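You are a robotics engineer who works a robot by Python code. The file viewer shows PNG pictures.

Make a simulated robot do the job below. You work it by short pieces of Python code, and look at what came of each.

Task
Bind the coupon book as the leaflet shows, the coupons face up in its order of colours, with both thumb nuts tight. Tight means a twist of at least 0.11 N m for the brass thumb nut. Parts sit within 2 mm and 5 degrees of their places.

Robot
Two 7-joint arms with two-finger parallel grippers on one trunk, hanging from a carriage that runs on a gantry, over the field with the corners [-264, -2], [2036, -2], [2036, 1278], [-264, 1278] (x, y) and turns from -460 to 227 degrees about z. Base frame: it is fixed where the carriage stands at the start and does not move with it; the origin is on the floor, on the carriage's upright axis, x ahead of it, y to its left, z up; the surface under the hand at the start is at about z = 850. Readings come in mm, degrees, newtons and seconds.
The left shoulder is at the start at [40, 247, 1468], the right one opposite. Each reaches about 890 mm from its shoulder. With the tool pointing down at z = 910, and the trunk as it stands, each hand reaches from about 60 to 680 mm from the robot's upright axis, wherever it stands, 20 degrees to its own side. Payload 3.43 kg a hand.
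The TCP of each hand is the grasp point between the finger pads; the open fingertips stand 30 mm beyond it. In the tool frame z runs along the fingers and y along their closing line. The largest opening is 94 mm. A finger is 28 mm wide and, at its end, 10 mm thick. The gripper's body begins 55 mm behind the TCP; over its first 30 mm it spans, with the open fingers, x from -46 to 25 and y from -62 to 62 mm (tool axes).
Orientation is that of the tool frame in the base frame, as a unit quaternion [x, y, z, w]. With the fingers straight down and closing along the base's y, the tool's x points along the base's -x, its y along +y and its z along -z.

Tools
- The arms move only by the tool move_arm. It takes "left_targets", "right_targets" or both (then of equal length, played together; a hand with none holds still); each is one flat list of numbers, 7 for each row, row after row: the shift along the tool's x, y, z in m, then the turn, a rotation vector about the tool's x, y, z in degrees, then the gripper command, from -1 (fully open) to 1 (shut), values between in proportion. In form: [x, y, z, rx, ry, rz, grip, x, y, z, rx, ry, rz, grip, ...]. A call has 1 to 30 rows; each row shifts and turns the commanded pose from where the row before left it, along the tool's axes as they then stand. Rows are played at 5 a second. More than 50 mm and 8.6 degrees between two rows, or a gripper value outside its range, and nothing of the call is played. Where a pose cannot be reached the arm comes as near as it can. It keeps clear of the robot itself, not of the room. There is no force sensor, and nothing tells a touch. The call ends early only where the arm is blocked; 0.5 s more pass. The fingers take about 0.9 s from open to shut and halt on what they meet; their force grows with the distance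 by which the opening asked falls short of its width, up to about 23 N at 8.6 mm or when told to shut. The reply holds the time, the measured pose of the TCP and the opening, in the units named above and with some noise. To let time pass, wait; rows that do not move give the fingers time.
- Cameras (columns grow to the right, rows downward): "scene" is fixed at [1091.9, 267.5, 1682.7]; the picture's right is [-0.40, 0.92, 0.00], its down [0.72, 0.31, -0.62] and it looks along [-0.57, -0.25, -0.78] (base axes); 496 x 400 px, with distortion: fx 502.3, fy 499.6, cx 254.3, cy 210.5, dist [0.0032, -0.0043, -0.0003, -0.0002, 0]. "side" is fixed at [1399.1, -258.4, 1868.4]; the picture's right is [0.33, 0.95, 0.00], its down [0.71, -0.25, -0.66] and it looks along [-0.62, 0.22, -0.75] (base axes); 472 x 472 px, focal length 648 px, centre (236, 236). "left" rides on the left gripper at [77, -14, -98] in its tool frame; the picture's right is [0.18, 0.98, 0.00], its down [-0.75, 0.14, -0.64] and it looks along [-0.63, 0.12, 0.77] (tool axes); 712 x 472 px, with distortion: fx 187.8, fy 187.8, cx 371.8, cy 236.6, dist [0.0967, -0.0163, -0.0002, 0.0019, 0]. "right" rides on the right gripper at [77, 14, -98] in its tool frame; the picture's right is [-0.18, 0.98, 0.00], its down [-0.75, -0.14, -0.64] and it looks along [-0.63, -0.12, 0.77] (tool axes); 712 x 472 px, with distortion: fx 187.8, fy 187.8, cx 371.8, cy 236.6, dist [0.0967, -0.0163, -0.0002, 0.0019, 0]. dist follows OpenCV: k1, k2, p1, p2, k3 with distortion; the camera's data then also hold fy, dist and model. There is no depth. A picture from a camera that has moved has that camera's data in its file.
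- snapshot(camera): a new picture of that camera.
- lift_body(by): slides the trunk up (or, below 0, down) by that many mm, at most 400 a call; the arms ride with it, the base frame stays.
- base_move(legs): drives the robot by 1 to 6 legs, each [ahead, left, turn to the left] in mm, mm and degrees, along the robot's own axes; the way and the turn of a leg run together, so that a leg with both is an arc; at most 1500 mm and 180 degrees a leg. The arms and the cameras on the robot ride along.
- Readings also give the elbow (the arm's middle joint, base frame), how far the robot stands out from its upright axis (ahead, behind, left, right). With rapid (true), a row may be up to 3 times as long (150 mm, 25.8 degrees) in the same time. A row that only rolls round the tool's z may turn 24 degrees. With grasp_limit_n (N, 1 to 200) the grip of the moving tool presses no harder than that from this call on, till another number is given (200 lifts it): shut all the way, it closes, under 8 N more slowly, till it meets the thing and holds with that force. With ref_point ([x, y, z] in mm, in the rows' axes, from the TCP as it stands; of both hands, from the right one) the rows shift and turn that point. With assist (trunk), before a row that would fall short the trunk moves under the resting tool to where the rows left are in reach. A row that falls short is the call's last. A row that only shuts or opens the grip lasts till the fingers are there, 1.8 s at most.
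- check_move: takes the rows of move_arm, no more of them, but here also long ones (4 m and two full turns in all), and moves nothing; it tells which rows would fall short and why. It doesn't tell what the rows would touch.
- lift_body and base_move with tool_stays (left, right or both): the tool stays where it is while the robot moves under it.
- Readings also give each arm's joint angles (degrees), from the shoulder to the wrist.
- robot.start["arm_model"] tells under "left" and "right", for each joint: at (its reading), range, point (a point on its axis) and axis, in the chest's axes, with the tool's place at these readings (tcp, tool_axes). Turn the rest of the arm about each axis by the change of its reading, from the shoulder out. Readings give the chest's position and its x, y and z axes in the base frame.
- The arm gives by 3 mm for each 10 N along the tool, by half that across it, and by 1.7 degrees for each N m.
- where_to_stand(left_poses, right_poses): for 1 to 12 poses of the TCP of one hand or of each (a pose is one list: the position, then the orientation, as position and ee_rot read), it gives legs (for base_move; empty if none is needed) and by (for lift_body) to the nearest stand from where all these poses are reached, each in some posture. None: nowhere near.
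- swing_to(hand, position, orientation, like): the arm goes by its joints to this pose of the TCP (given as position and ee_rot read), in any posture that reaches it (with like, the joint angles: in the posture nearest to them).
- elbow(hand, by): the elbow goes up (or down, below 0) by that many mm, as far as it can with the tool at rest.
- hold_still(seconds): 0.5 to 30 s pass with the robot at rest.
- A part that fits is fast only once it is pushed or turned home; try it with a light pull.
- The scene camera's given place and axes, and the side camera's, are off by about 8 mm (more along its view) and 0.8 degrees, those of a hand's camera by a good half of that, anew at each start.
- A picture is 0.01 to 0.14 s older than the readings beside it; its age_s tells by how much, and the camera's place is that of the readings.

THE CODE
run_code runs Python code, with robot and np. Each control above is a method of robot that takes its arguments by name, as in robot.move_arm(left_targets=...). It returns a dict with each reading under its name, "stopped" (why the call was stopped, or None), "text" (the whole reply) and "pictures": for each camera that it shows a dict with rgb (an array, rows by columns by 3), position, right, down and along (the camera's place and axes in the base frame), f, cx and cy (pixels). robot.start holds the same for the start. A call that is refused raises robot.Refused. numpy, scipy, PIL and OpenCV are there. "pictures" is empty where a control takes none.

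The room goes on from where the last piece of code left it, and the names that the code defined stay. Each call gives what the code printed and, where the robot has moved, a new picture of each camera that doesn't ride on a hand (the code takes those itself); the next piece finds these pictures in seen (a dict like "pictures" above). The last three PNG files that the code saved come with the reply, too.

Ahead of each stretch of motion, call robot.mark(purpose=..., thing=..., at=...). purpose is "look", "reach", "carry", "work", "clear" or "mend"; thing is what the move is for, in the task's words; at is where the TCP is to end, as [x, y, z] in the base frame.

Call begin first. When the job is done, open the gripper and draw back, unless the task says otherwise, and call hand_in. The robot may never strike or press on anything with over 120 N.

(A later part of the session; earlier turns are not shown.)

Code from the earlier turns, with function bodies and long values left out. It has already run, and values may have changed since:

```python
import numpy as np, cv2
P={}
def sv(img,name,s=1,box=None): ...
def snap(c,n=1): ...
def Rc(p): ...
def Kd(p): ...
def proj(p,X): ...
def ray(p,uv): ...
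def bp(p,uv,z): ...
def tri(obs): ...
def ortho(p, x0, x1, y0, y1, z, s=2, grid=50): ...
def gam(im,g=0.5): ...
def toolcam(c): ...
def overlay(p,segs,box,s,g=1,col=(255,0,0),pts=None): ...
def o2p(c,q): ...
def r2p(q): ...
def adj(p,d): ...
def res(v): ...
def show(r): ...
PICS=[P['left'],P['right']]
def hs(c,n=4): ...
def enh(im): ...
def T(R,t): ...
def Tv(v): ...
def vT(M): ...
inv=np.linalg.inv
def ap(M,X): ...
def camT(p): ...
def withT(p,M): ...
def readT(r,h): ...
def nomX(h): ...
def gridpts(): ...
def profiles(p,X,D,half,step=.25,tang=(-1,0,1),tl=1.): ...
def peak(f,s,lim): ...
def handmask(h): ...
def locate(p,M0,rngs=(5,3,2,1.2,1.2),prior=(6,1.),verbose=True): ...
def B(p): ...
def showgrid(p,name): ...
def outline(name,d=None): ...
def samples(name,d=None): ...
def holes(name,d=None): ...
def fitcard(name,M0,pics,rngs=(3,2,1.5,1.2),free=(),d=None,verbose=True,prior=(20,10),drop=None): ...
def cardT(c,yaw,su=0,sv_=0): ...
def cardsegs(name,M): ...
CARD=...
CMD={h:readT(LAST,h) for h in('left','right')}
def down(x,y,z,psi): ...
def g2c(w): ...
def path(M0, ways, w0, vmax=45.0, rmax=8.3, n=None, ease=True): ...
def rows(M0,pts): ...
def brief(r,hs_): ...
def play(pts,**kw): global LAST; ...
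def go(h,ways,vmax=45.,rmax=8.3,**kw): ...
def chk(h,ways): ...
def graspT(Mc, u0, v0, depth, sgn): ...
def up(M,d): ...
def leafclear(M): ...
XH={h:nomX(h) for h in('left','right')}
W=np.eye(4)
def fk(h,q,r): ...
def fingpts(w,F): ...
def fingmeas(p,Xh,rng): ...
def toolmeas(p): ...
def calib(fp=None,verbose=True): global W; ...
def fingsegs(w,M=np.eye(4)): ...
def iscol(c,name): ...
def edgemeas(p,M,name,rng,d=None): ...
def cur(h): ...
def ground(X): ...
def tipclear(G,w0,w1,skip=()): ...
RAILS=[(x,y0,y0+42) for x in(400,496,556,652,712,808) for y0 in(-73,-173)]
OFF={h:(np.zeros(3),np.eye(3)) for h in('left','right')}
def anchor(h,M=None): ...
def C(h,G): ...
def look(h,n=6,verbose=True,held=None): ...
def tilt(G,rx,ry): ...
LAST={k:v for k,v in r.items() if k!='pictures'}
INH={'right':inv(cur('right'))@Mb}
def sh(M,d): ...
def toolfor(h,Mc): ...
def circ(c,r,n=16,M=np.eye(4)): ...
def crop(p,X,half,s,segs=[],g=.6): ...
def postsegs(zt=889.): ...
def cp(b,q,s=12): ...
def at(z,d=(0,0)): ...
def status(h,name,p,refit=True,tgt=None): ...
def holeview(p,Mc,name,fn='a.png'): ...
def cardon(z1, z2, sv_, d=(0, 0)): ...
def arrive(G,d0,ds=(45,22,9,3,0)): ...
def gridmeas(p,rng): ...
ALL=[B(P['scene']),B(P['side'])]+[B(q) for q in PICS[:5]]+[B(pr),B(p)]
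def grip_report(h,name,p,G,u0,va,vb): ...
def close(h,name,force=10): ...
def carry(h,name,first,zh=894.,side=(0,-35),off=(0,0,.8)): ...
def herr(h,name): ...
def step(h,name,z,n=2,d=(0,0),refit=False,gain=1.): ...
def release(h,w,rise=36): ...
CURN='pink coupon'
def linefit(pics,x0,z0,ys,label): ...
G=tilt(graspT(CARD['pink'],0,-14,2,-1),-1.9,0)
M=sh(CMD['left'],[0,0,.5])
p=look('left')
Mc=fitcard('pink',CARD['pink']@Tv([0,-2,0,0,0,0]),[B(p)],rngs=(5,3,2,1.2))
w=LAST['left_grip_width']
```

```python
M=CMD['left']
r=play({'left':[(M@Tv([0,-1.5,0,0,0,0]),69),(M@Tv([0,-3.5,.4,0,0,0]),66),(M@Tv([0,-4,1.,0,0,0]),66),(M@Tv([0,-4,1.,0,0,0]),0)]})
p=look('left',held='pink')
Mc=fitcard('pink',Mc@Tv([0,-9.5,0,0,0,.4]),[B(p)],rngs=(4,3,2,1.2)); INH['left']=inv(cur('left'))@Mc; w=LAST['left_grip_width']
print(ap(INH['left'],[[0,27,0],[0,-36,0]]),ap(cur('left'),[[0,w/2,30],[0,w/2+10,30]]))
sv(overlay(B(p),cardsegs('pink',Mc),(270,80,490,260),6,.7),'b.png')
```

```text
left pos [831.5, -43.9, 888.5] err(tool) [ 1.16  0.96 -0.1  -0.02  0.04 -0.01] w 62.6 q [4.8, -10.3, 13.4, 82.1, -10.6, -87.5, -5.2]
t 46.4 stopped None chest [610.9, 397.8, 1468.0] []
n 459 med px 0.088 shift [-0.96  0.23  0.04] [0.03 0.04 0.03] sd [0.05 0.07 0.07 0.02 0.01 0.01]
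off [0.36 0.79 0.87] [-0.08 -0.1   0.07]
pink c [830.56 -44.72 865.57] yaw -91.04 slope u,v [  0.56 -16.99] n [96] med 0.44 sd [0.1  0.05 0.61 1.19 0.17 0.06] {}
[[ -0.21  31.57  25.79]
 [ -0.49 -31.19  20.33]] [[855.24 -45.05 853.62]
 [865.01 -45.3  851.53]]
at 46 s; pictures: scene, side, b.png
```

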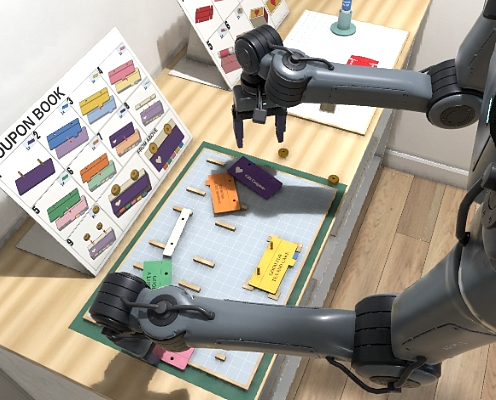

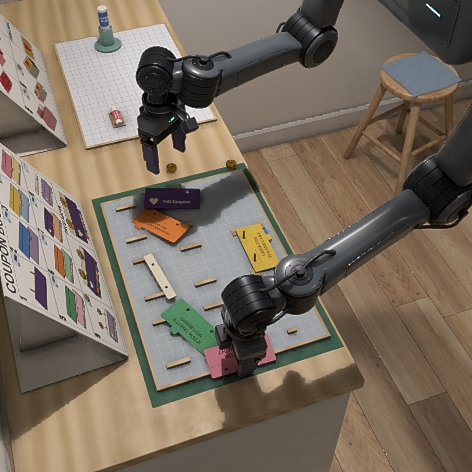

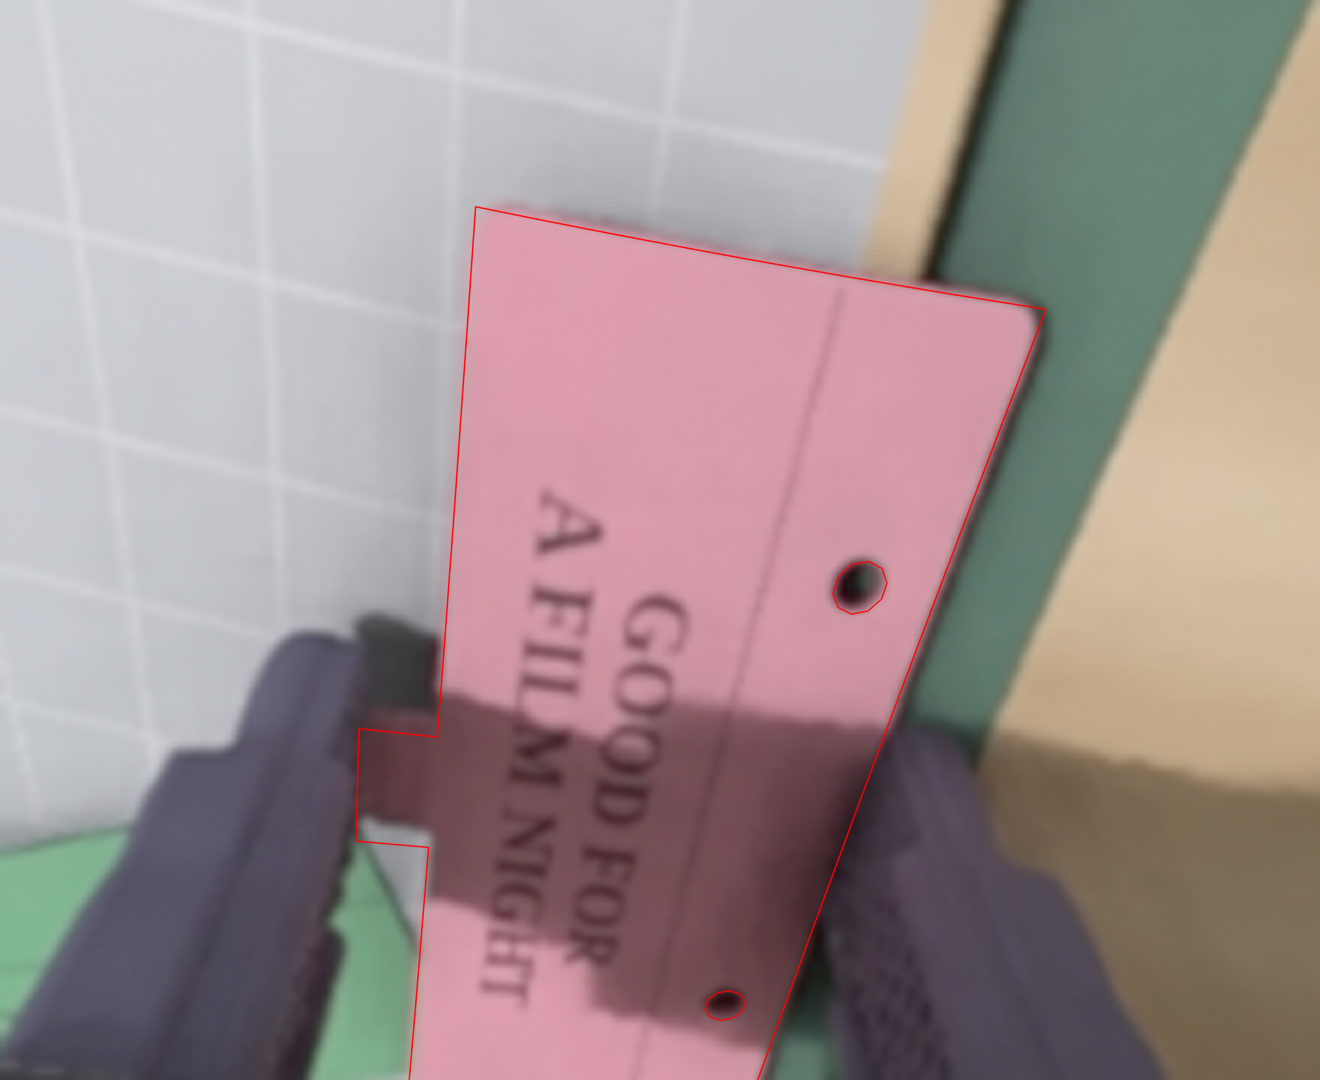

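```python
_samples0=samples; USEH=[True]
def samples(name,d=None):
    X,D,N=_samples0(name,d)
    if USEH[0] and name!='back':
        t=np.linspace(0,2*np.pi,12,endpoint=False); e=np.c_[np.cos(t),np.sin(t),0*t]; f=np.c_[-np.sin(t),np.cos(t),0*t]
        for hc in holes(name,d): X=np.vstack([X,hc+2.9*e]);D=np.vstack([D,f]);N=np.vstack([N,-e])
    return X,D,N
Mc=fitcard('pink',cardT([830.6,-44.8,863.2],-91.05,.4,-13),[B(p)],rngs=(2,1.5,1.2)); INH['left']=inv(cur('left'))@Mc
print(ap(INH['left'],[[0,27,0],[0,-36,0]]),vT(INH['left']))
m=edgemeas(B(p),Mc,'pink',1.2)
sv(overlay(B(p),cardsegs('pink',Mc),(270,80,490,290),6,.7,pts=m[1]),'b.png')
```

```text
pink c [830.41 -44.77 864.97] yaw -91.04 slope u,v [  0.4 -16. ] n [121] med 0.48 sd [0.07 0.03 0.35 0.78 0.12 0.04] {}
[[ -0.24  31.59  25.94]
 [ -0.57 -31.26  21.55]] [ -0.38   4.65  24.06   0.48 179.77   6.26]
at 46 s; pictures: b.png
```

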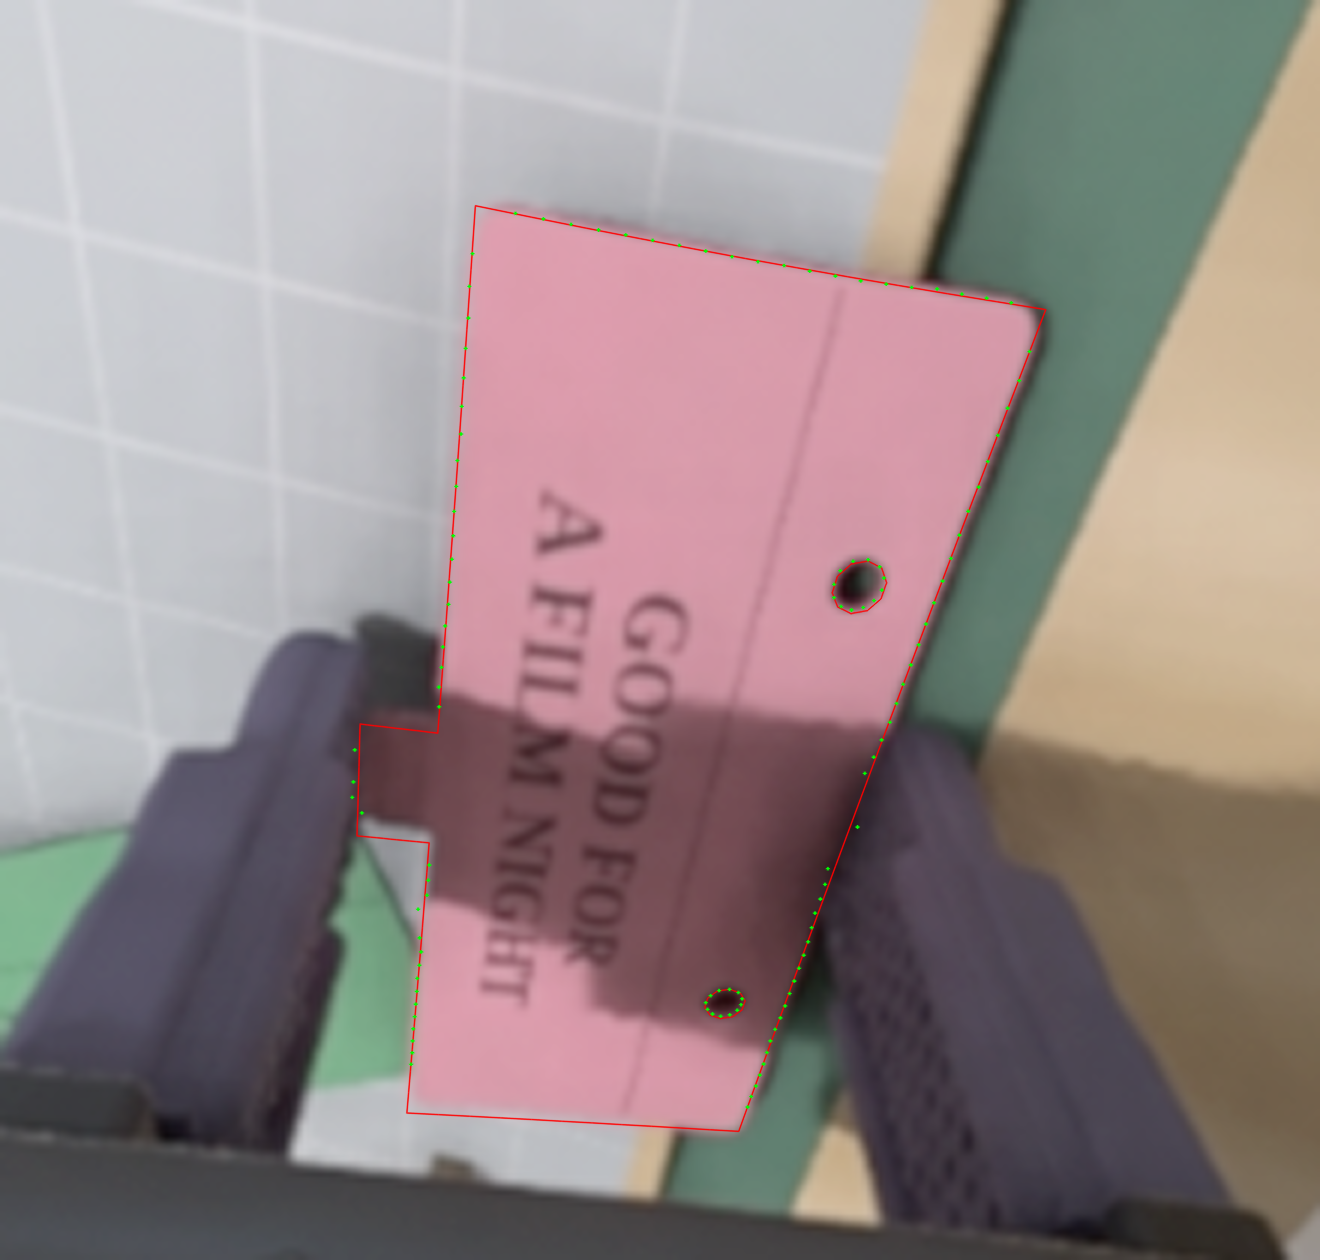

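```python
M1=fitcard('pink',cardT([830.6,-44.8,863.2],-91.05,.4,-13),[B(p)],rngs=(4,3,2),prior=(20,.05))
Mc=fitcard('pink',M1,[B(p)],rngs=(2,1.5,1.2)); INH['left']=inv(cur('left'))@Mc
print(ap(INH['left'],[[0,27,0],[0,-36,0]]),vT(INH['left']))
m=edgemeas(B(p),Mc,'pink',1.5)
sv(overlay(B(p),cardsegs('pink',Mc),(270,80,490,290),6,.7,pts=m[1]),'b.png')
```

```text
pink c [830.06 -44.83 864.18] yaw -91.04 slope u,v [  0.4 -13. ] n [129] med 0.78 sd [0.04 0.03 0.09 0.05 0.05 0.03] {}
pink c [830.4  -44.77 864.95] yaw -91.04 slope u,v [  0.39 -15.94] n [122] med 0.48 sd [0.07 0.03 0.35 0.78 0.12 0.04] {}
[[ -0.24  31.58  25.93]
 [ -0.57 -31.27  21.62]] [ -0.38   4.65  24.08   0.48 179.78   6.16]
at 46 s; pictures: b.png
```

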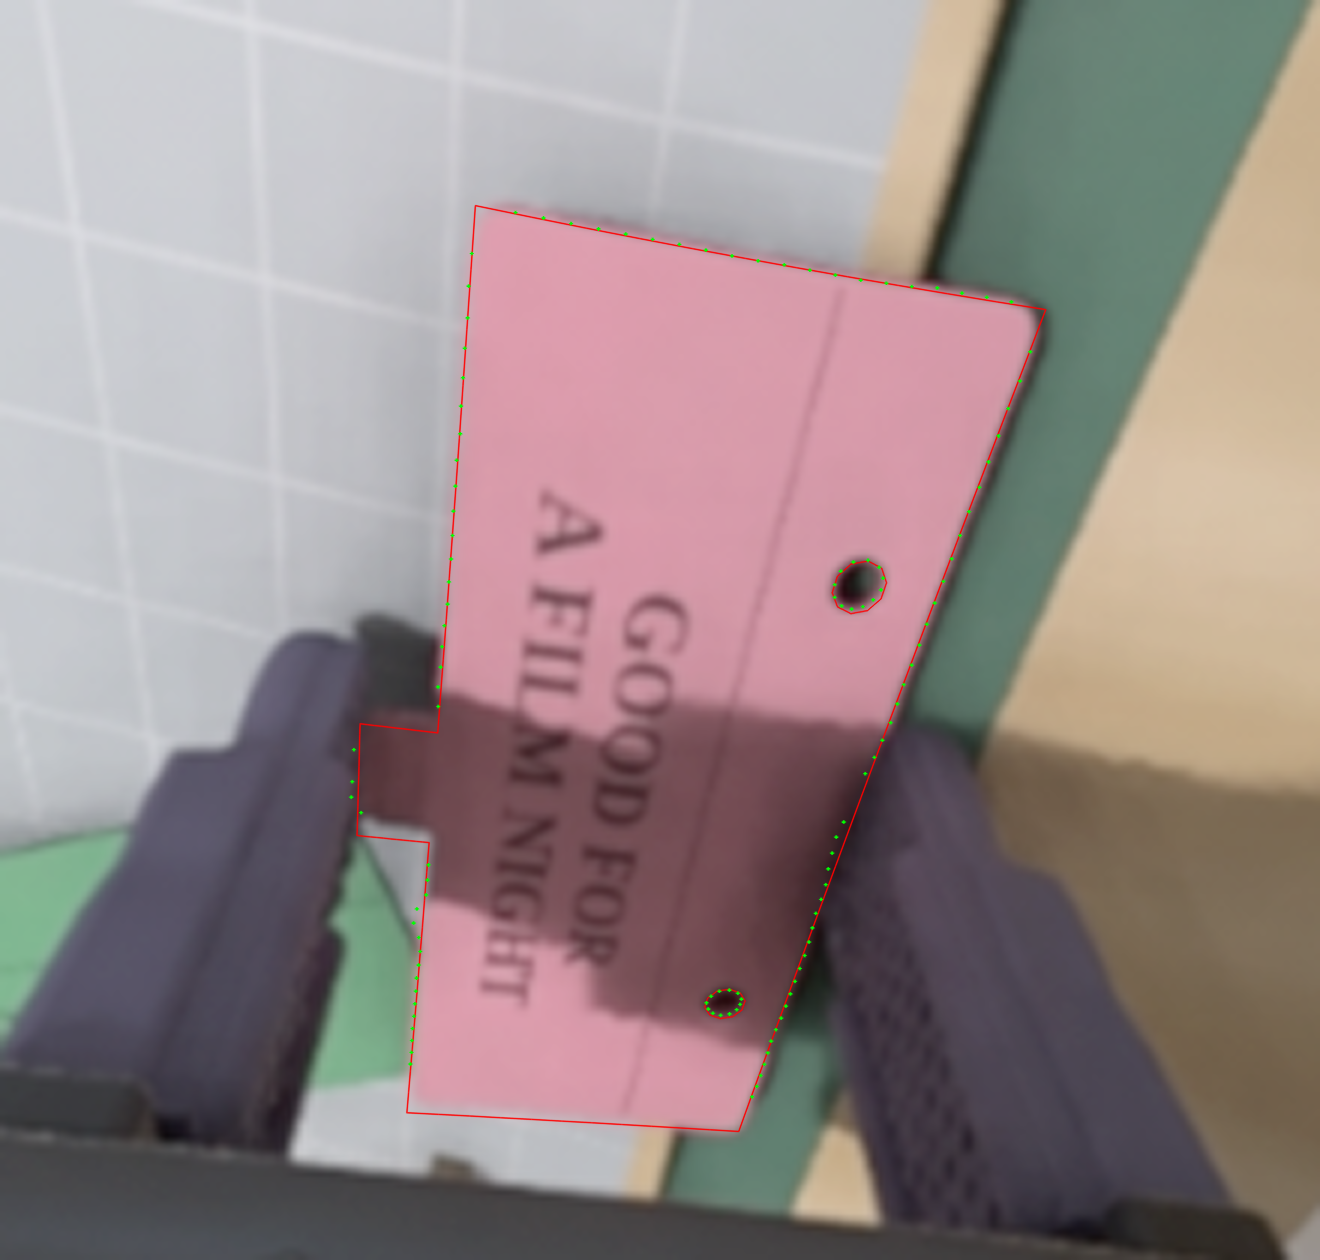

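```python
def handmask(h):
    m=np.ones((472,712),np.uint8)
    poly={'left':[(0,472),(95,472),(176,310),(225,245),(255,250),(258,265),(490,288),(500,280),(535,300),(560,360),(625,472)],'right':[(120,472),(205,340),(220,285),(240,283),(490,254),(495,243),(555,250),(562,320),(680,472)]}[h]
    cv2.fillPoly(m,[np.array(poly,np.int32)],0); return m.astype(bool)
HM={h:handmask(h) for h in('left','right')}; p['mask']=HM['left']
M1=fitcard('pink',cardT([830.6,-44.8,863.2],-91.05,.4,-13),[B(p)],rngs=(4,3,2),prior=(20,.05))
Mc=fitcard('pink',M1,[B(p)],rngs=(2,1.5,1.2)); INH['left']=inv(cur('left'))@Mc
print(ap(INH['left'],[[0,27,0],[0,-36,0]]),vT(INH['left']))
m=edgemeas(B(p),Mc,'pink',1.5)
sv(overlay(B(p),cardsegs('pink',Mc),(270,80,490,290),5,.7,pts=m[1]),'b.png')
```

```text
pink c [830.07 -44.83 864.19] yaw -91.03 slope u,v [  0.41 -13.01] n [153] med 0.71 sd [0.04 0.03 0.07 0.05 0.04 0.03] {}
pink c [830.1  -44.96 863.94] yaw -91.03 slope u,v [  0.4  -13.41] n [146] med 0.51 sd [0.05 0.03 0.11 0.25 0.09 0.04] {}
[[ -0.42  31.56  25.79]
 [ -0.78 -31.42  24.26]] [ -0.58   4.57  25.14   0.5  179.87   2.19]
at 46 s; pictures: b.png
```

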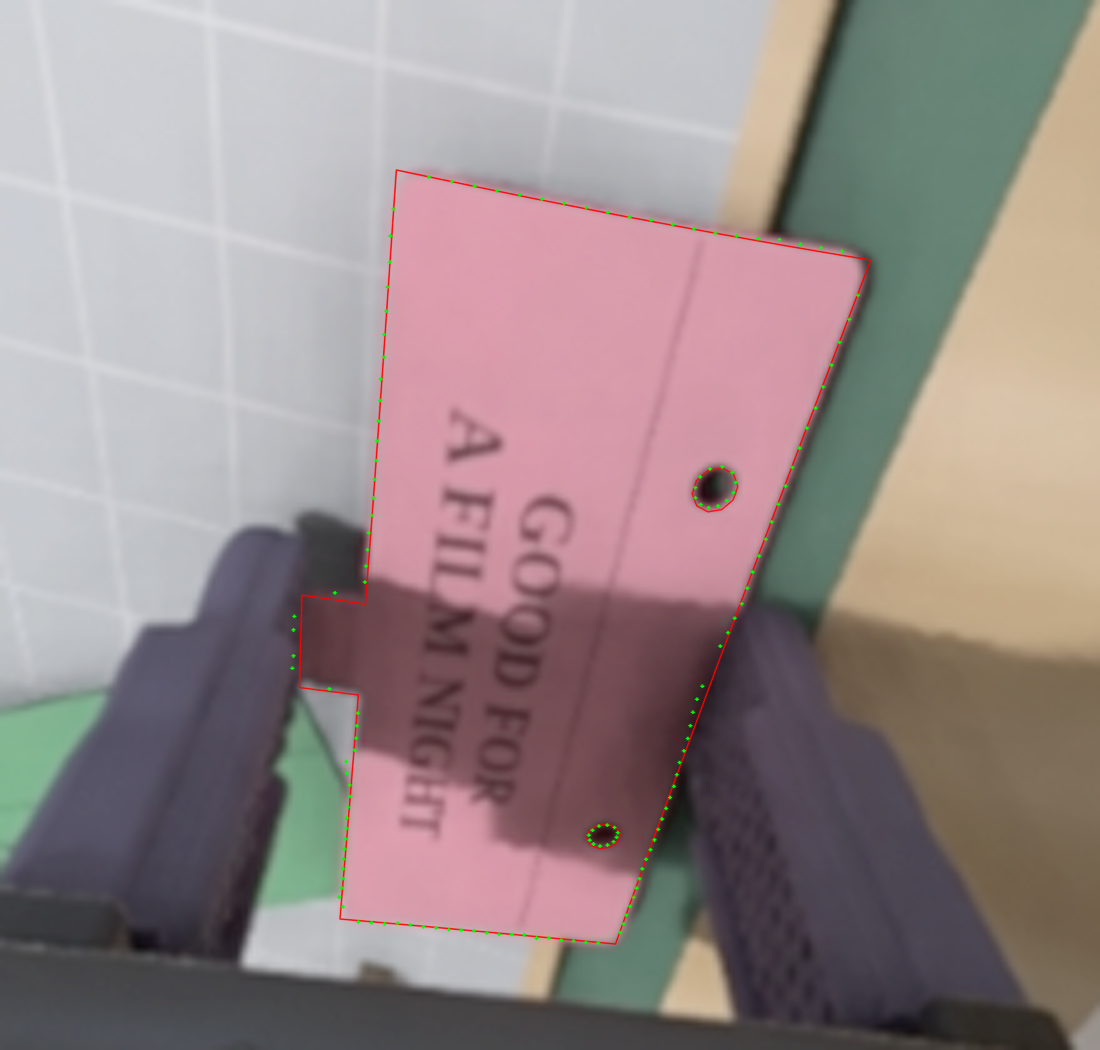

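```python
robot.mark(purpose='carry',thing=CURN,at=toolfor('left',at(868))[:3,3].tolist())
p=carry('left','pink',[[1,0,8],[-4,4,36]],side=(35,-18),off=(.8,.3,-.2))
Mc=status('left','pink',p); INH['left']=inv(cur('left'))@Mc; holeview(p,Mc,'pink')
```

```text
rows 17 lowest near posts 891.2 leaflet 151
left pos [606.4, 79.8, 919.2] err(tool) [ 1.31 -0.13  0.02  0.14  0.11 -0.17] w 62.7 q [-0.4, 0.5, -37.0, 92.5, -35.0, -91.2, -20.1]
t 50.2 stopped None chest [610.9, 397.8, 1468.0] []
n 400 med px 0.064 shift [1.32 0.1  0.19] [-0.2  -0.12 -0.34] sd [0.07 0.09 0.07 0.02 0.02 0.02]
off [1.74 0.62 0.26] [0.27 0.25 0.18]
slip [-0.32 -0.04 -0.09 -0.1  -0.26 -0.04]
holes-posts [[1.22, 0.39], [1.17, 0.56]] z [894.51 893.94] slope [ 0.51 -0.37]
at 50 s; pictures: scene, side, a.png
```

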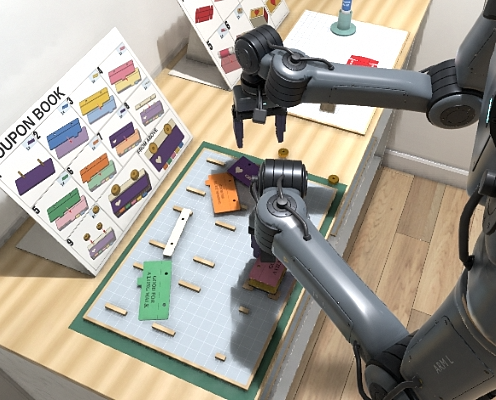

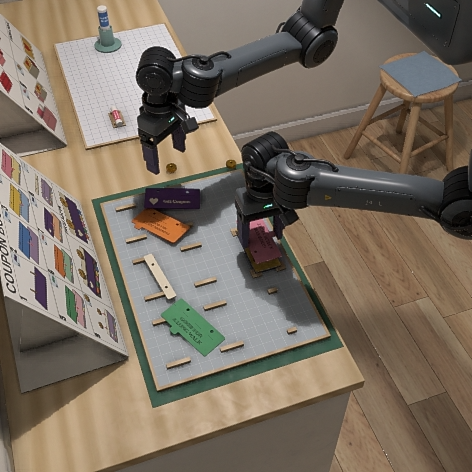

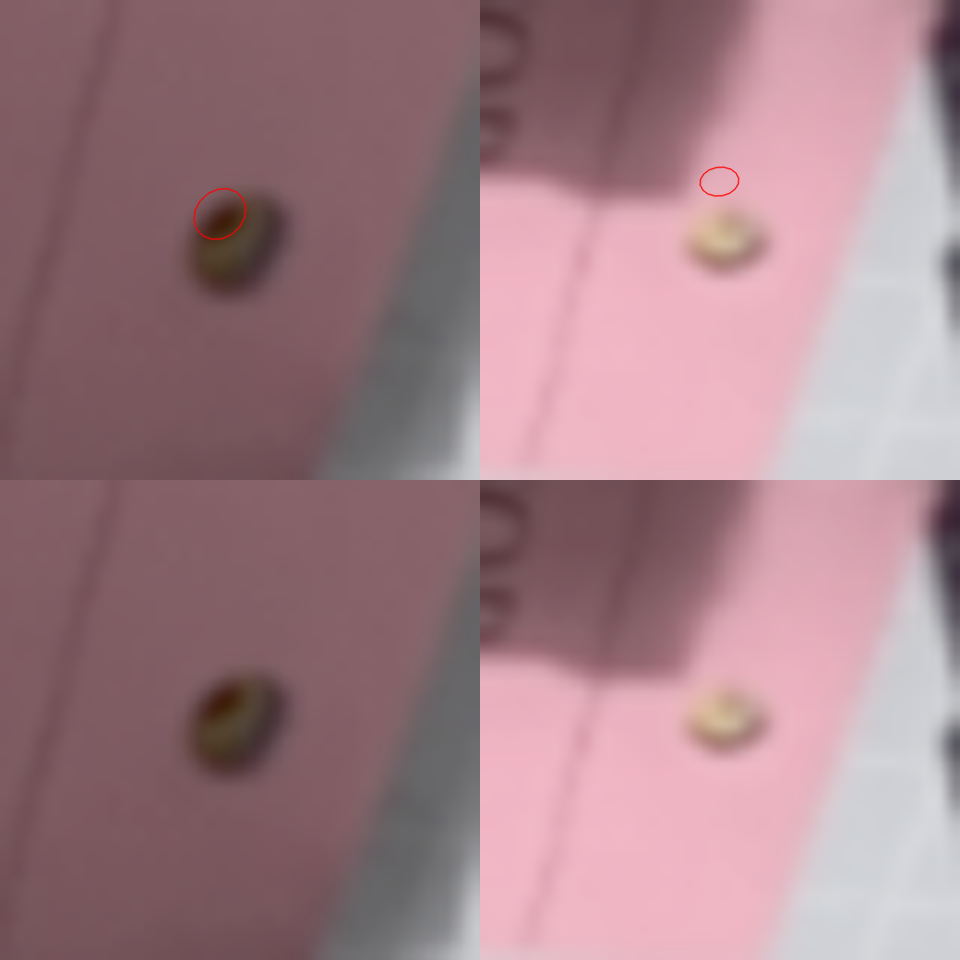

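```python
p,e=step('left','pink',889.8,2,gain=.7)
if e<.8: p,e=step('left','pink',878.6,4,refit=True,gain=.8)
holeview(p,cur('left')@INH['left'],'pink')
```

```text
left pos [606.9, 79.7, 914.6] err(tool) [ 2.64 -0.38  0.19  0.14  0.   -0.29] w 62.7 q [-0.1, 0.7, -37.5, 91.8, -34.8, -90.5, -19.8]
t 50.8 stopped None chest [610.9, 397.8, 1468.0] []
off [2.26 0.92 0.88] [0.25 0.22 0.21]
holes-posts [[0.93, 0.33], [0.88, 0.54]] z [890.7  890.16] slope [ 0.48 -0.35]
at 51 s; pictures: scene, side, a.png
```

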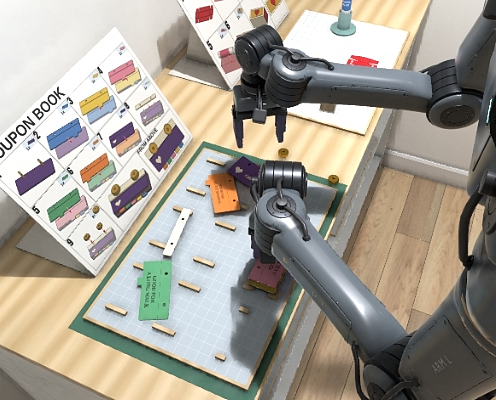

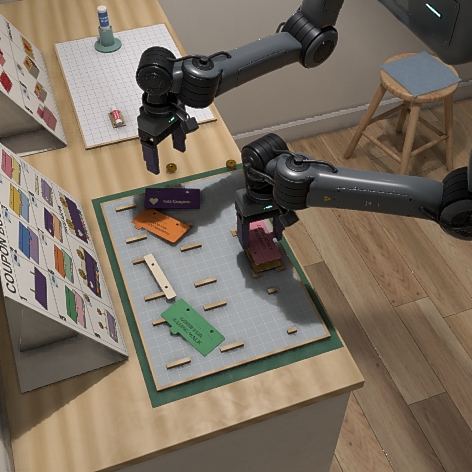

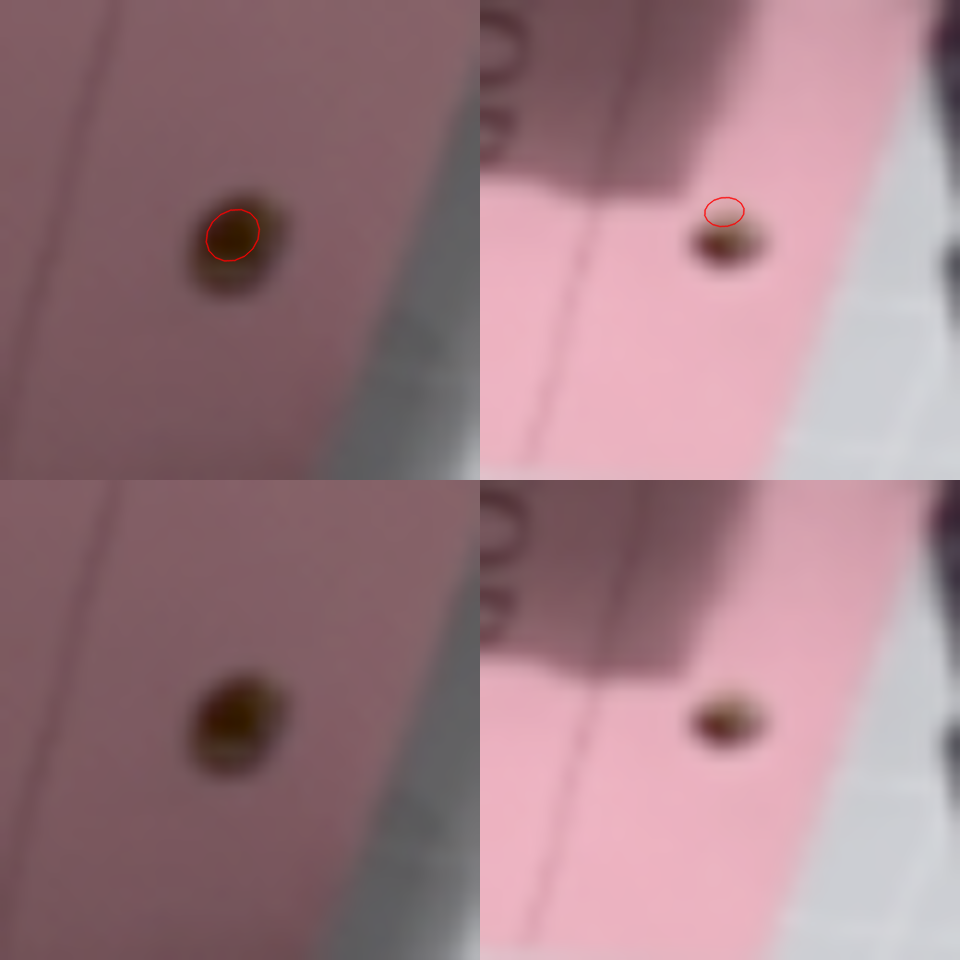

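```python
p,e=step('left','pink',889.2,1,gain=.8)
if e<.85: p,e=step('left','pink',878.6,4,refit=True,gain=.7)
holeview(p,cur('left')@INH['left'],'pink')
```

```text
left pos [605.2, 78.6, 914.2] err(tool) [ 1.67  0.4  -0.63  0.14  0.   -0.29] w 62.7 q [0.2, 0.7, -37.7, 91.4, -34.7, -90.3, -19.7]
t 51.3 stopped None chest [610.8, 397.8, 1468.0] []
off [2.1  0.46 1.15] [0.23 0.2  0.21]
holes-posts [[0.05, -0.48], [0.0, -0.28]] z [889.73 889.22] slope [ 0.46 -0.32]
left pos [604.8, 79.4, 903.0] err(tool) [ 1.29 -0.14 -0.32  0.14  0.11 -0.17] w 62.7 q [1.0, 1.5, -39.2, 89.5, -33.9, -88.3, -19.0]
t 52.4 stopped None chest [610.9, 397.8, 1468.0] []
off [0.97 1.27 1.32] [0.27 0.2  0.2 ]
holes-posts [[-1.1, 0.62], [-1.15, 0.81]] z [879.02 878.5 ] slope [ 0.46 -0.36]
slip [-0.06 -0.01  0.14  0.05  0.21  0.08]
holes-posts [[-1.02, 0.59], [-1.07, 0.87]] z [879.06 878.78] slope [ 0.25 -0.31]
at 52 s; pictures: scene, side, a.png
```

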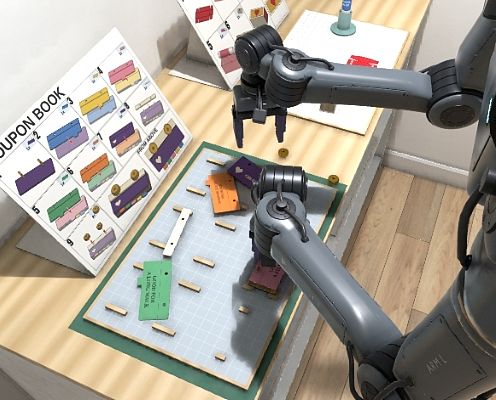

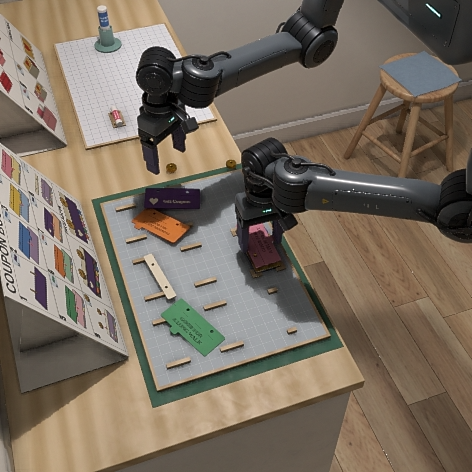

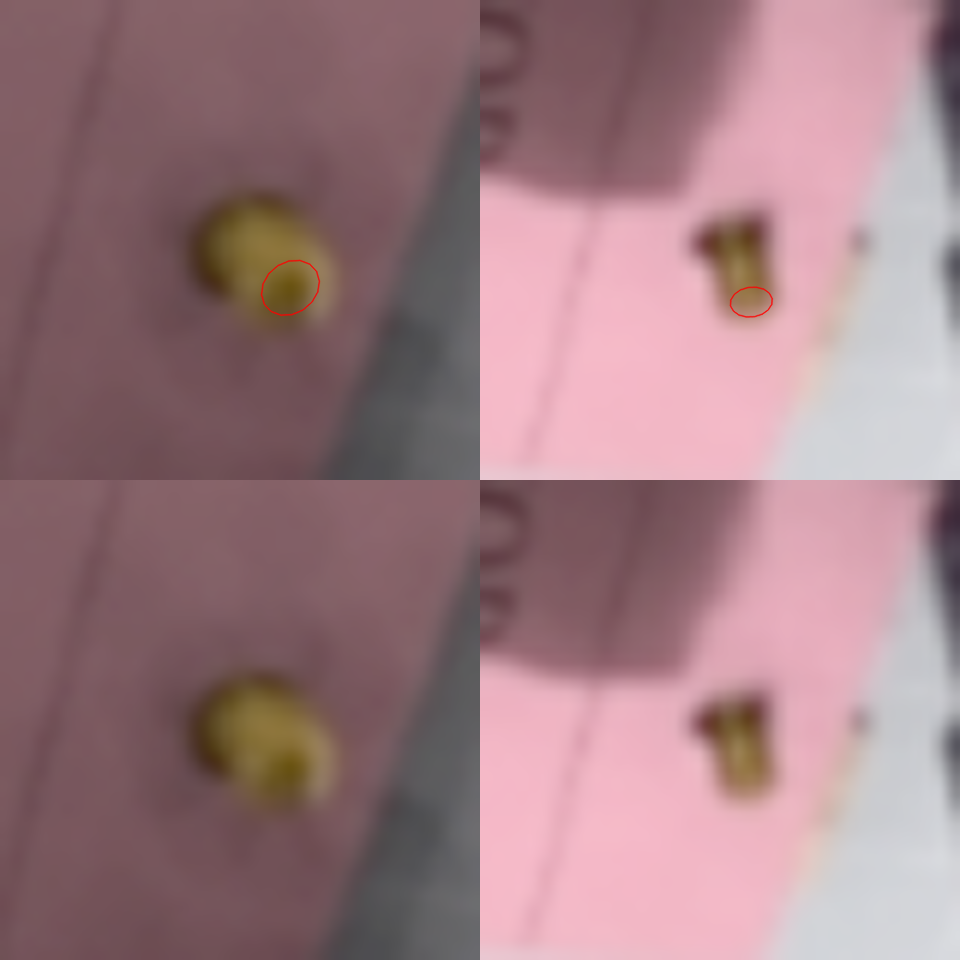

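```python
p,e=step('left','pink',878.0,1,gain=.8)
if e<.55: p,e=step('left','pink',873.5,3,refit=True,gain=.5)
```

```text
left pos [606.2, 79.1, 902.6] err(tool) [ 1.79 -0.4  -0.68  0.14  0.11 -0.17] w 62.7 q [1.1, 1.6, -39.0, 89.4, -34.0, -88.1, -19.1]
t 52.9 stopped None chest [610.9, 397.8, 1468.0] []
off [1.66 1.35 0.72] [0.28 0.23 0.18]
holes-posts [[0.46, 0.14], [0.41, 0.31]] z [877.67 877.12] slope [ 0.49 -0.37]
left pos [605.1, 80.0, 897.6] err(tool) [ 0.9  -1.44  0.4   0.14  0.11 -0.17] w 62.7 q [1.5, 1.8, -39.7, 88.5, -33.6, -87.3, -18.8]
t 53.7 stopped None chest [610.9, 397.8, 1468.0] []
off [0.54 1.18 0.54] [0.28 0.22 0.2 ]
holes-posts [[-0.86, -0.16], [-0.91, 0.04]] z [873.58 873.05] slope [ 0.48 -0.38]
slip [-0.05 -0.08  0.29  0.01  0.33  0.02]
holes-posts [[-0.8, -0.09], [-0.85, 0.13]] z [873.69 873.53] slope [ 0.15 -0.36]
at 54 s; pictures: scene, side
```

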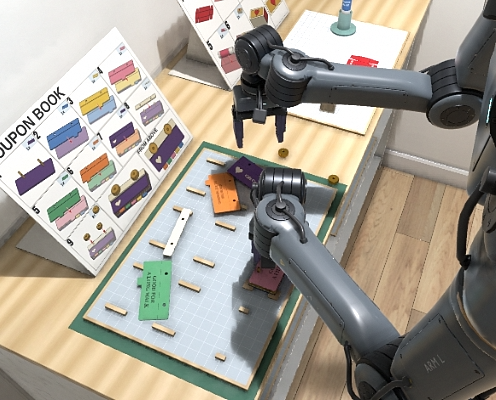

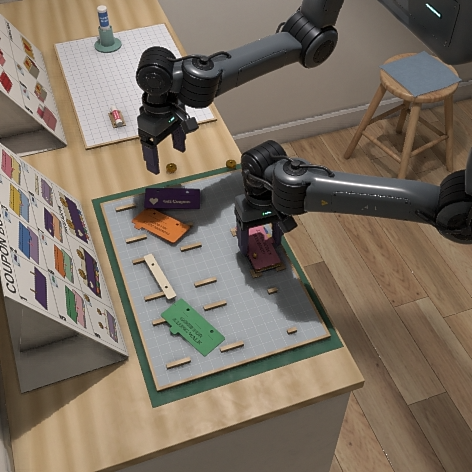

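```python
M=sh(CMD['left'],[.6,0,-2.6])
play({'left':[(sh(CMD['left'],[.6,0,-1.3]),0),(M,0)]})
OFF['left']=(np.array([1,.8,.5]),np.eye(3))
r=play({'left':release('left',72,42)[1:]})
p=look('left',held='none'); USEH[0]=False
Mc=fitcard('pink',at(867.8),[B(p)],rngs=(3,2,1.2)); print(ap(Mc,holes('pink')))
sv(overlay(B(p),cardsegs('pink',Mc),(240,0,520,240),4,.7),'b.png')
CARD['pink']=at(867.8); CARD['yellow']=at(865.8); CARD['blue']=at(863.7)
def ground(X):
    X=np.atleast_2d(X); z=np.full(len(X),850.4)
    z[(X[:,0]>344)&(X[:,0]<870.5)&(X[:,1]>-217)&(X[:,1]<143)]=851.5
    z[(X[:,0]>366)&(X[:,0]<845.5)&(X[:,1]>-204)&(X[:,1]<128)]=858
    for x,a,b in RAILS: z[(abs(X[:,0]-x)<4.5)&(X[:,1]>a-.5)&(X[:,1]<b+.5)]=866
    return z
for u0 in(-14,-18,-22): print(u0,tipclear(graspT(CARD['green'],u0,-4.5,4,1),71,63,('green',)))
ps=snap('side',6); ps=withT(ps,P['side']['Tb']); USEH[0]=True; fitcard('green',CARD['green'],[ps,ALL[0]],rngs=(2,1.2))
```

```text
left pos [604.6, 79.3, 896.3] err(tool) [-0.2  -0.7  -0.89  0.14  0.11 -0.17] w 62.7 q [1.7, 1.9, -39.9, 88.3, -33.5, -87.0, -18.7]
t 54.4 stopped None chest [610.9, 397.8, 1468.0] []
left pos [606.5, 78.9, 937.5] err(tool) [ 1.7  -0.33 -0.07  0.14  0.11 -0.17] w 72.3 q [-1.7, -1.2, -35.0, 95.4, -35.9, -94.7, -21.4]
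t 55.8 stopped None chest [610.9, 397.8, 1468.0] []
n 490 med px 0.072 shift [ 0.12 -0.06  0.23] [-0.31 -0.08 -0.31] sd [0.07 0.11 0.06 0.03 0.02 0.01]
off [0.56 0.85 1.16] [0.2  0.36 0.17]
pink c [604.36  74.79 867.88] yaw 179.99 slope u,v [-0.07  0.56] n [127] med 0.6 sd [0.07 0.05 0.18 0.49 0.16 0.06] {}
[[636.36  56.79 868.09]
 [572.36  56.79 868.01]]
-14 [(np.float64(2.6), 'ground'), (np.float64(2.5), 'ground')]
-18 [(np.float64(2.9), 'ground'), (np.float64(2.8), 'ground')]
-22 [(np.float64(3.3), 'ground'), (np.float64(3.2), 'ground')]
green c [ 743.98 -106.44  863.66] yaw 25.9 slope u,v [-5.11  0.14] n [150, 138] med 0.49 sd [0.09 0.05 0.16 0.33 0.13 0.07] {}
at 56 s; pictures: scene, side, b.png
```

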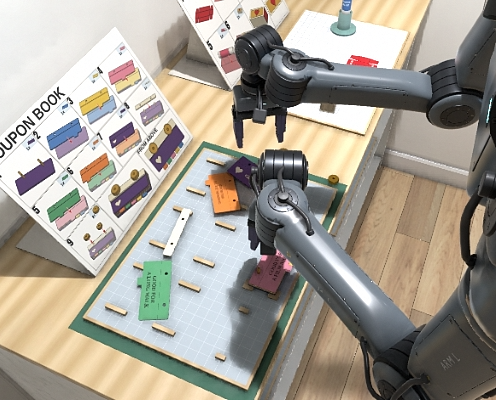

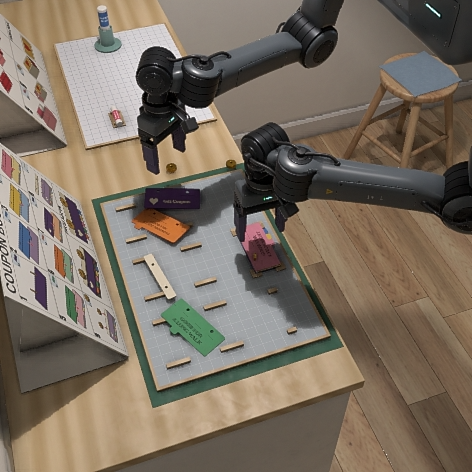

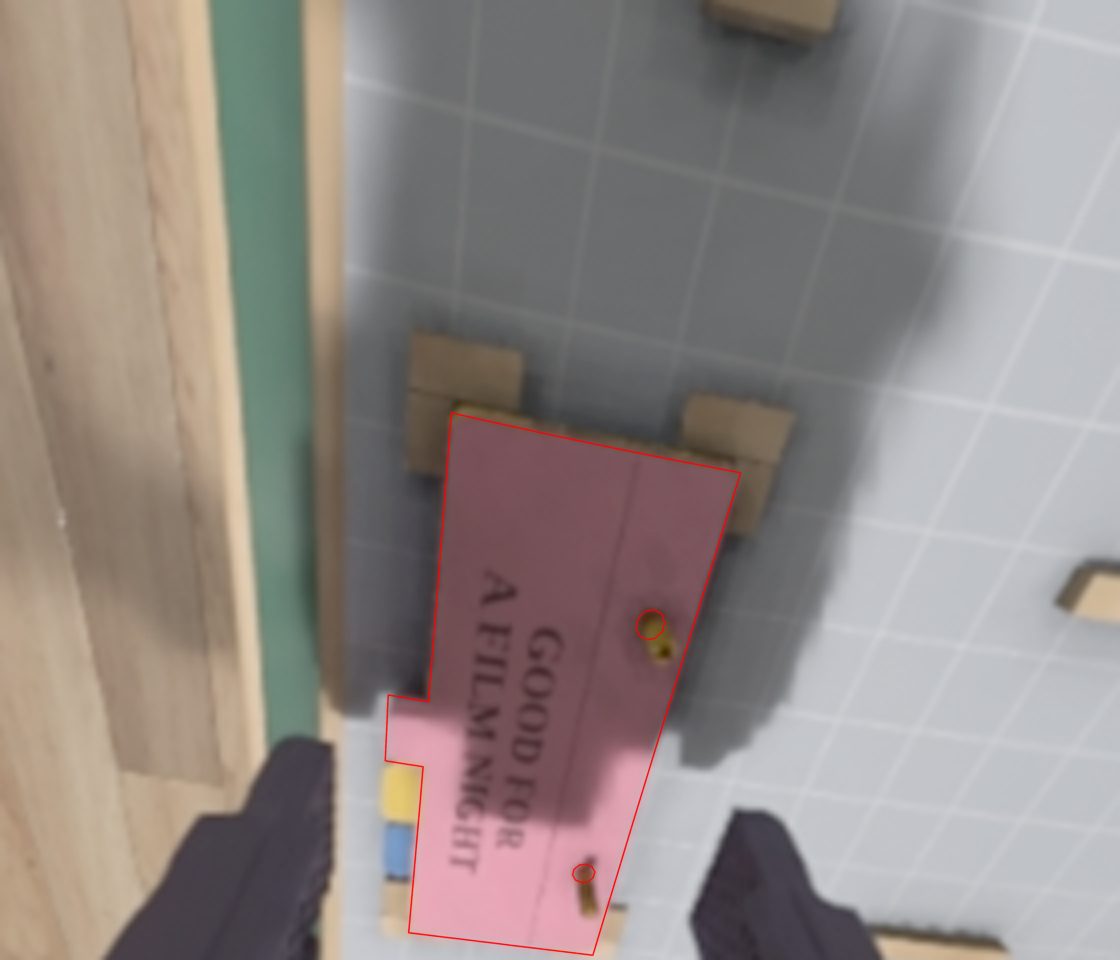

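```python
G=graspT(CARD['green'],-18,-4.5,4,1)
CURN='green coupon'; robot.mark(purpose='reach',thing=CURN,at=G[:3,3].tolist())
OFF['left']=(np.array([.8,.3,.3]),np.eye(3))
r=go('left',[(C('left',M),72) for M in arrive(G,10,(38,18,8,3,0))])
p=look('left'); print('vs target',vT(inv(up(G,10))@cur('left')))
Mg=fitcard('green',CARD['green'],[B(p)],rngs=(2,1.2))
CARD['green']=fitcard('green',CARD['green'],ALL+[B(p)],rngs=(1.5,1.2))
G=graspT(CARD['green'],-18,-4.5,4,1)
if np.abs(vT(inv(up(G,10))@cur('left'))[:3]).max()<3:
    r=go('left',[(C('left',up(G,4.5)),71),(C('left',up(G,1)),71),(C('left',up(G,-.4)),71)])
    p=look('left'); Mc,I=grip_report('left','green',p,G,-18,-36,27)
sv(overlay(B(p),cardsegs('green',CARD['green'])+fingsegs(LAST['left_grip_width'],cur('left')),(200,0,560,290),3,.7),'b.png')
```

```text
left pos [734.1, -116.4, 901.2] err(tool) [ 2.04  0.07  0.25  0.02  0.29 -0.02] w 72.3 q [18.6, -3.1, -10.9, 65.4, -27.3, -80.6, -27.5]
t 58.1 stopped None chest [610.8, 397.8, 1468.0] []
n 497 med px 0.105 shift [-0.38  1.57 -0.19] [ 0.05  0.09 -0.03] sd [0.05 0.06 0.05 0.02 0.01 0.01]
off [0.59 1.77 0.03] [-0.   -0.07  0.08]
vs target [ 0.48 -1.41  0.23 -0.04  0.06 -0.08]
green c [ 744.92 -106.3   864.99] yaw 25.84 slope u,v [-5.01  1.52] n [154] med 0.47 sd [0.02 0.03 0.09 0.29 0.11 0.04] {}
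green c [ 744.44 -106.37  864.6 ] yaw 25.82 slope u,v [-4.83  0.15] n [137, 135, 140, 0, 74, 144, 141, 0, 36, 139] med 0.73 sd [0.03 0.02 0.03 0.09 0.04 0.03] {}
left pos [732.6, -117.5, 895.8] err(tool) [ 1.21 -1.06 -4.34  1.12  0.72  0.  ] w 72.8 q [20.1, -3.5, -10.4, 62.2, -27.3, -80.1, -28.1]
t 59.2 stopped None chest [611.0, 398.2, 1468.1] []
n 151 med px 0.454 shift [0.33 0.74 2.54] [-0.11 -0.36  0.45] sd [0.13 0.24 0.11 0.09 0.04 0.04]
off [0.35 3.02 2.74] [-0.12 -0.01 -0.48]
vs target [ 0.09 -1.24 -2.33 -0.03 -0.1   0.57] card moved [ 0.78  0.18 -1.19 -0.01  0.65 -0.52]
edges in tool [[0.73, 32.37, 29.32], [0.68, -30.63, 29.3]]
at 59 s; pictures: scene, side, b.png
```

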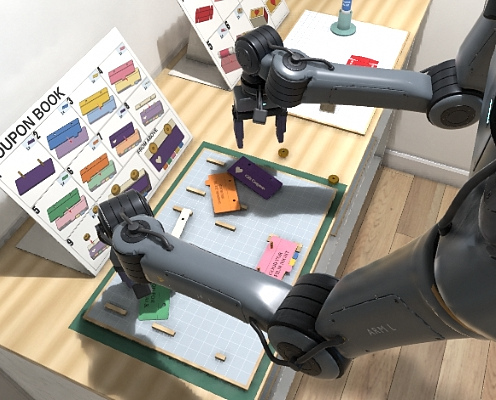

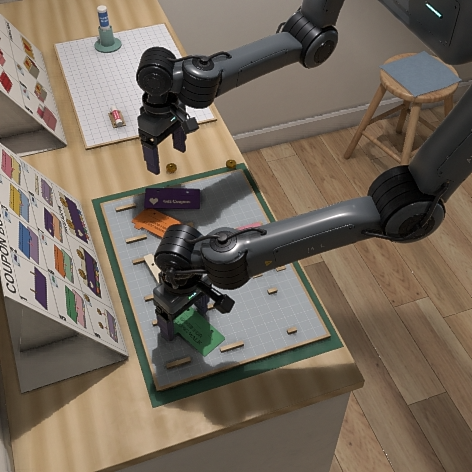

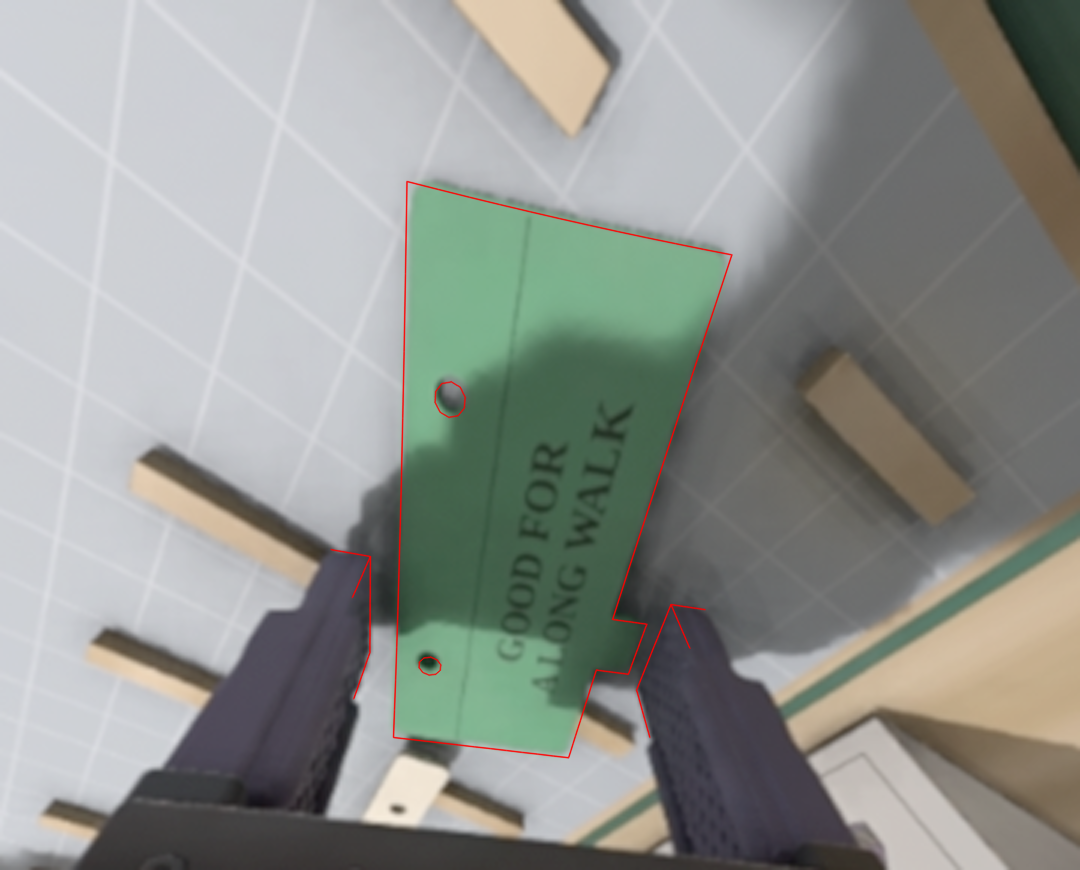

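```python
def relocate(p):
    h=p['hand']; locate(p,W@toolmeas(p)@XH[h],rngs=(4,3,2,1.2,1.2)); anchor(h)
relocate(p); print(vT(inv(G)@cur('left')))
w=72.8; print(ap(cur('left'),[[14,-w/2,30],[14,-w/2-10,30],[0,-w/2-10,30]]))
Mc,I=grip_report('left','green',p,G,-18,-36,27)
for u0 in(-18,-22,-25):
    Gt=graspT(CARD['green'],u0,-4.5,4,1); print(u0,ap(Gt,[[14,-44.5,30],[0,-44.5,30],[-14,34.5,30],[-14,44.5,30]]).round(1).tolist())
S=[(np.array([x,y,866.]),np.array([x+8,y,866.])) for x in(708,804) for y in(-73,-31,-131,-173)]
q=PICS[-2]
sv(overlay(B(q),S,(200,0,560,290),4,.7),'b.png')
```

```text
n 490 med px 0.097 shift [ 0.78  0.22 -0.41] [-0.27  0.02 -0.11] sd [0.04 0.05 0.04 0.02 0.01 0.01]
off [0.4  1.8  4.11] [ 1.21  0.09 -0.03]
[-0.51 -0.13 -3.65  1.16  0.38  0.02]
[[726.42 -78.85 865.53]
 [722.08 -69.84 865.76]
 [709.52 -75.92 866.85]]
vs target [-0.51 -0.13 -3.65  1.16  0.38  0.02] card moved [ 0.41 -0.14  0.37  1.18  0.17  0.05]
edges in tool [[0.76, 32.38, 29.32], [0.69, -30.62, 29.3]]
-18 [[723.1, -72.2, 861.1], [710.6, -78.3, 862.2], [732.4, -155.5, 863.2], [736.8, -164.5, 863.2]]
-22 [[719.5, -74.0, 861.4], [707.0, -80.0, 862.6], [728.8, -157.2, 863.5], [733.2, -166.2, 863.5]]
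-25 [[716.8, -75.3, 861.6], [704.3, -81.3, 862.8], [726.1, -158.5, 863.8], [730.5, -167.5, 863.8]]
at 59 s; pictures: b.png
```

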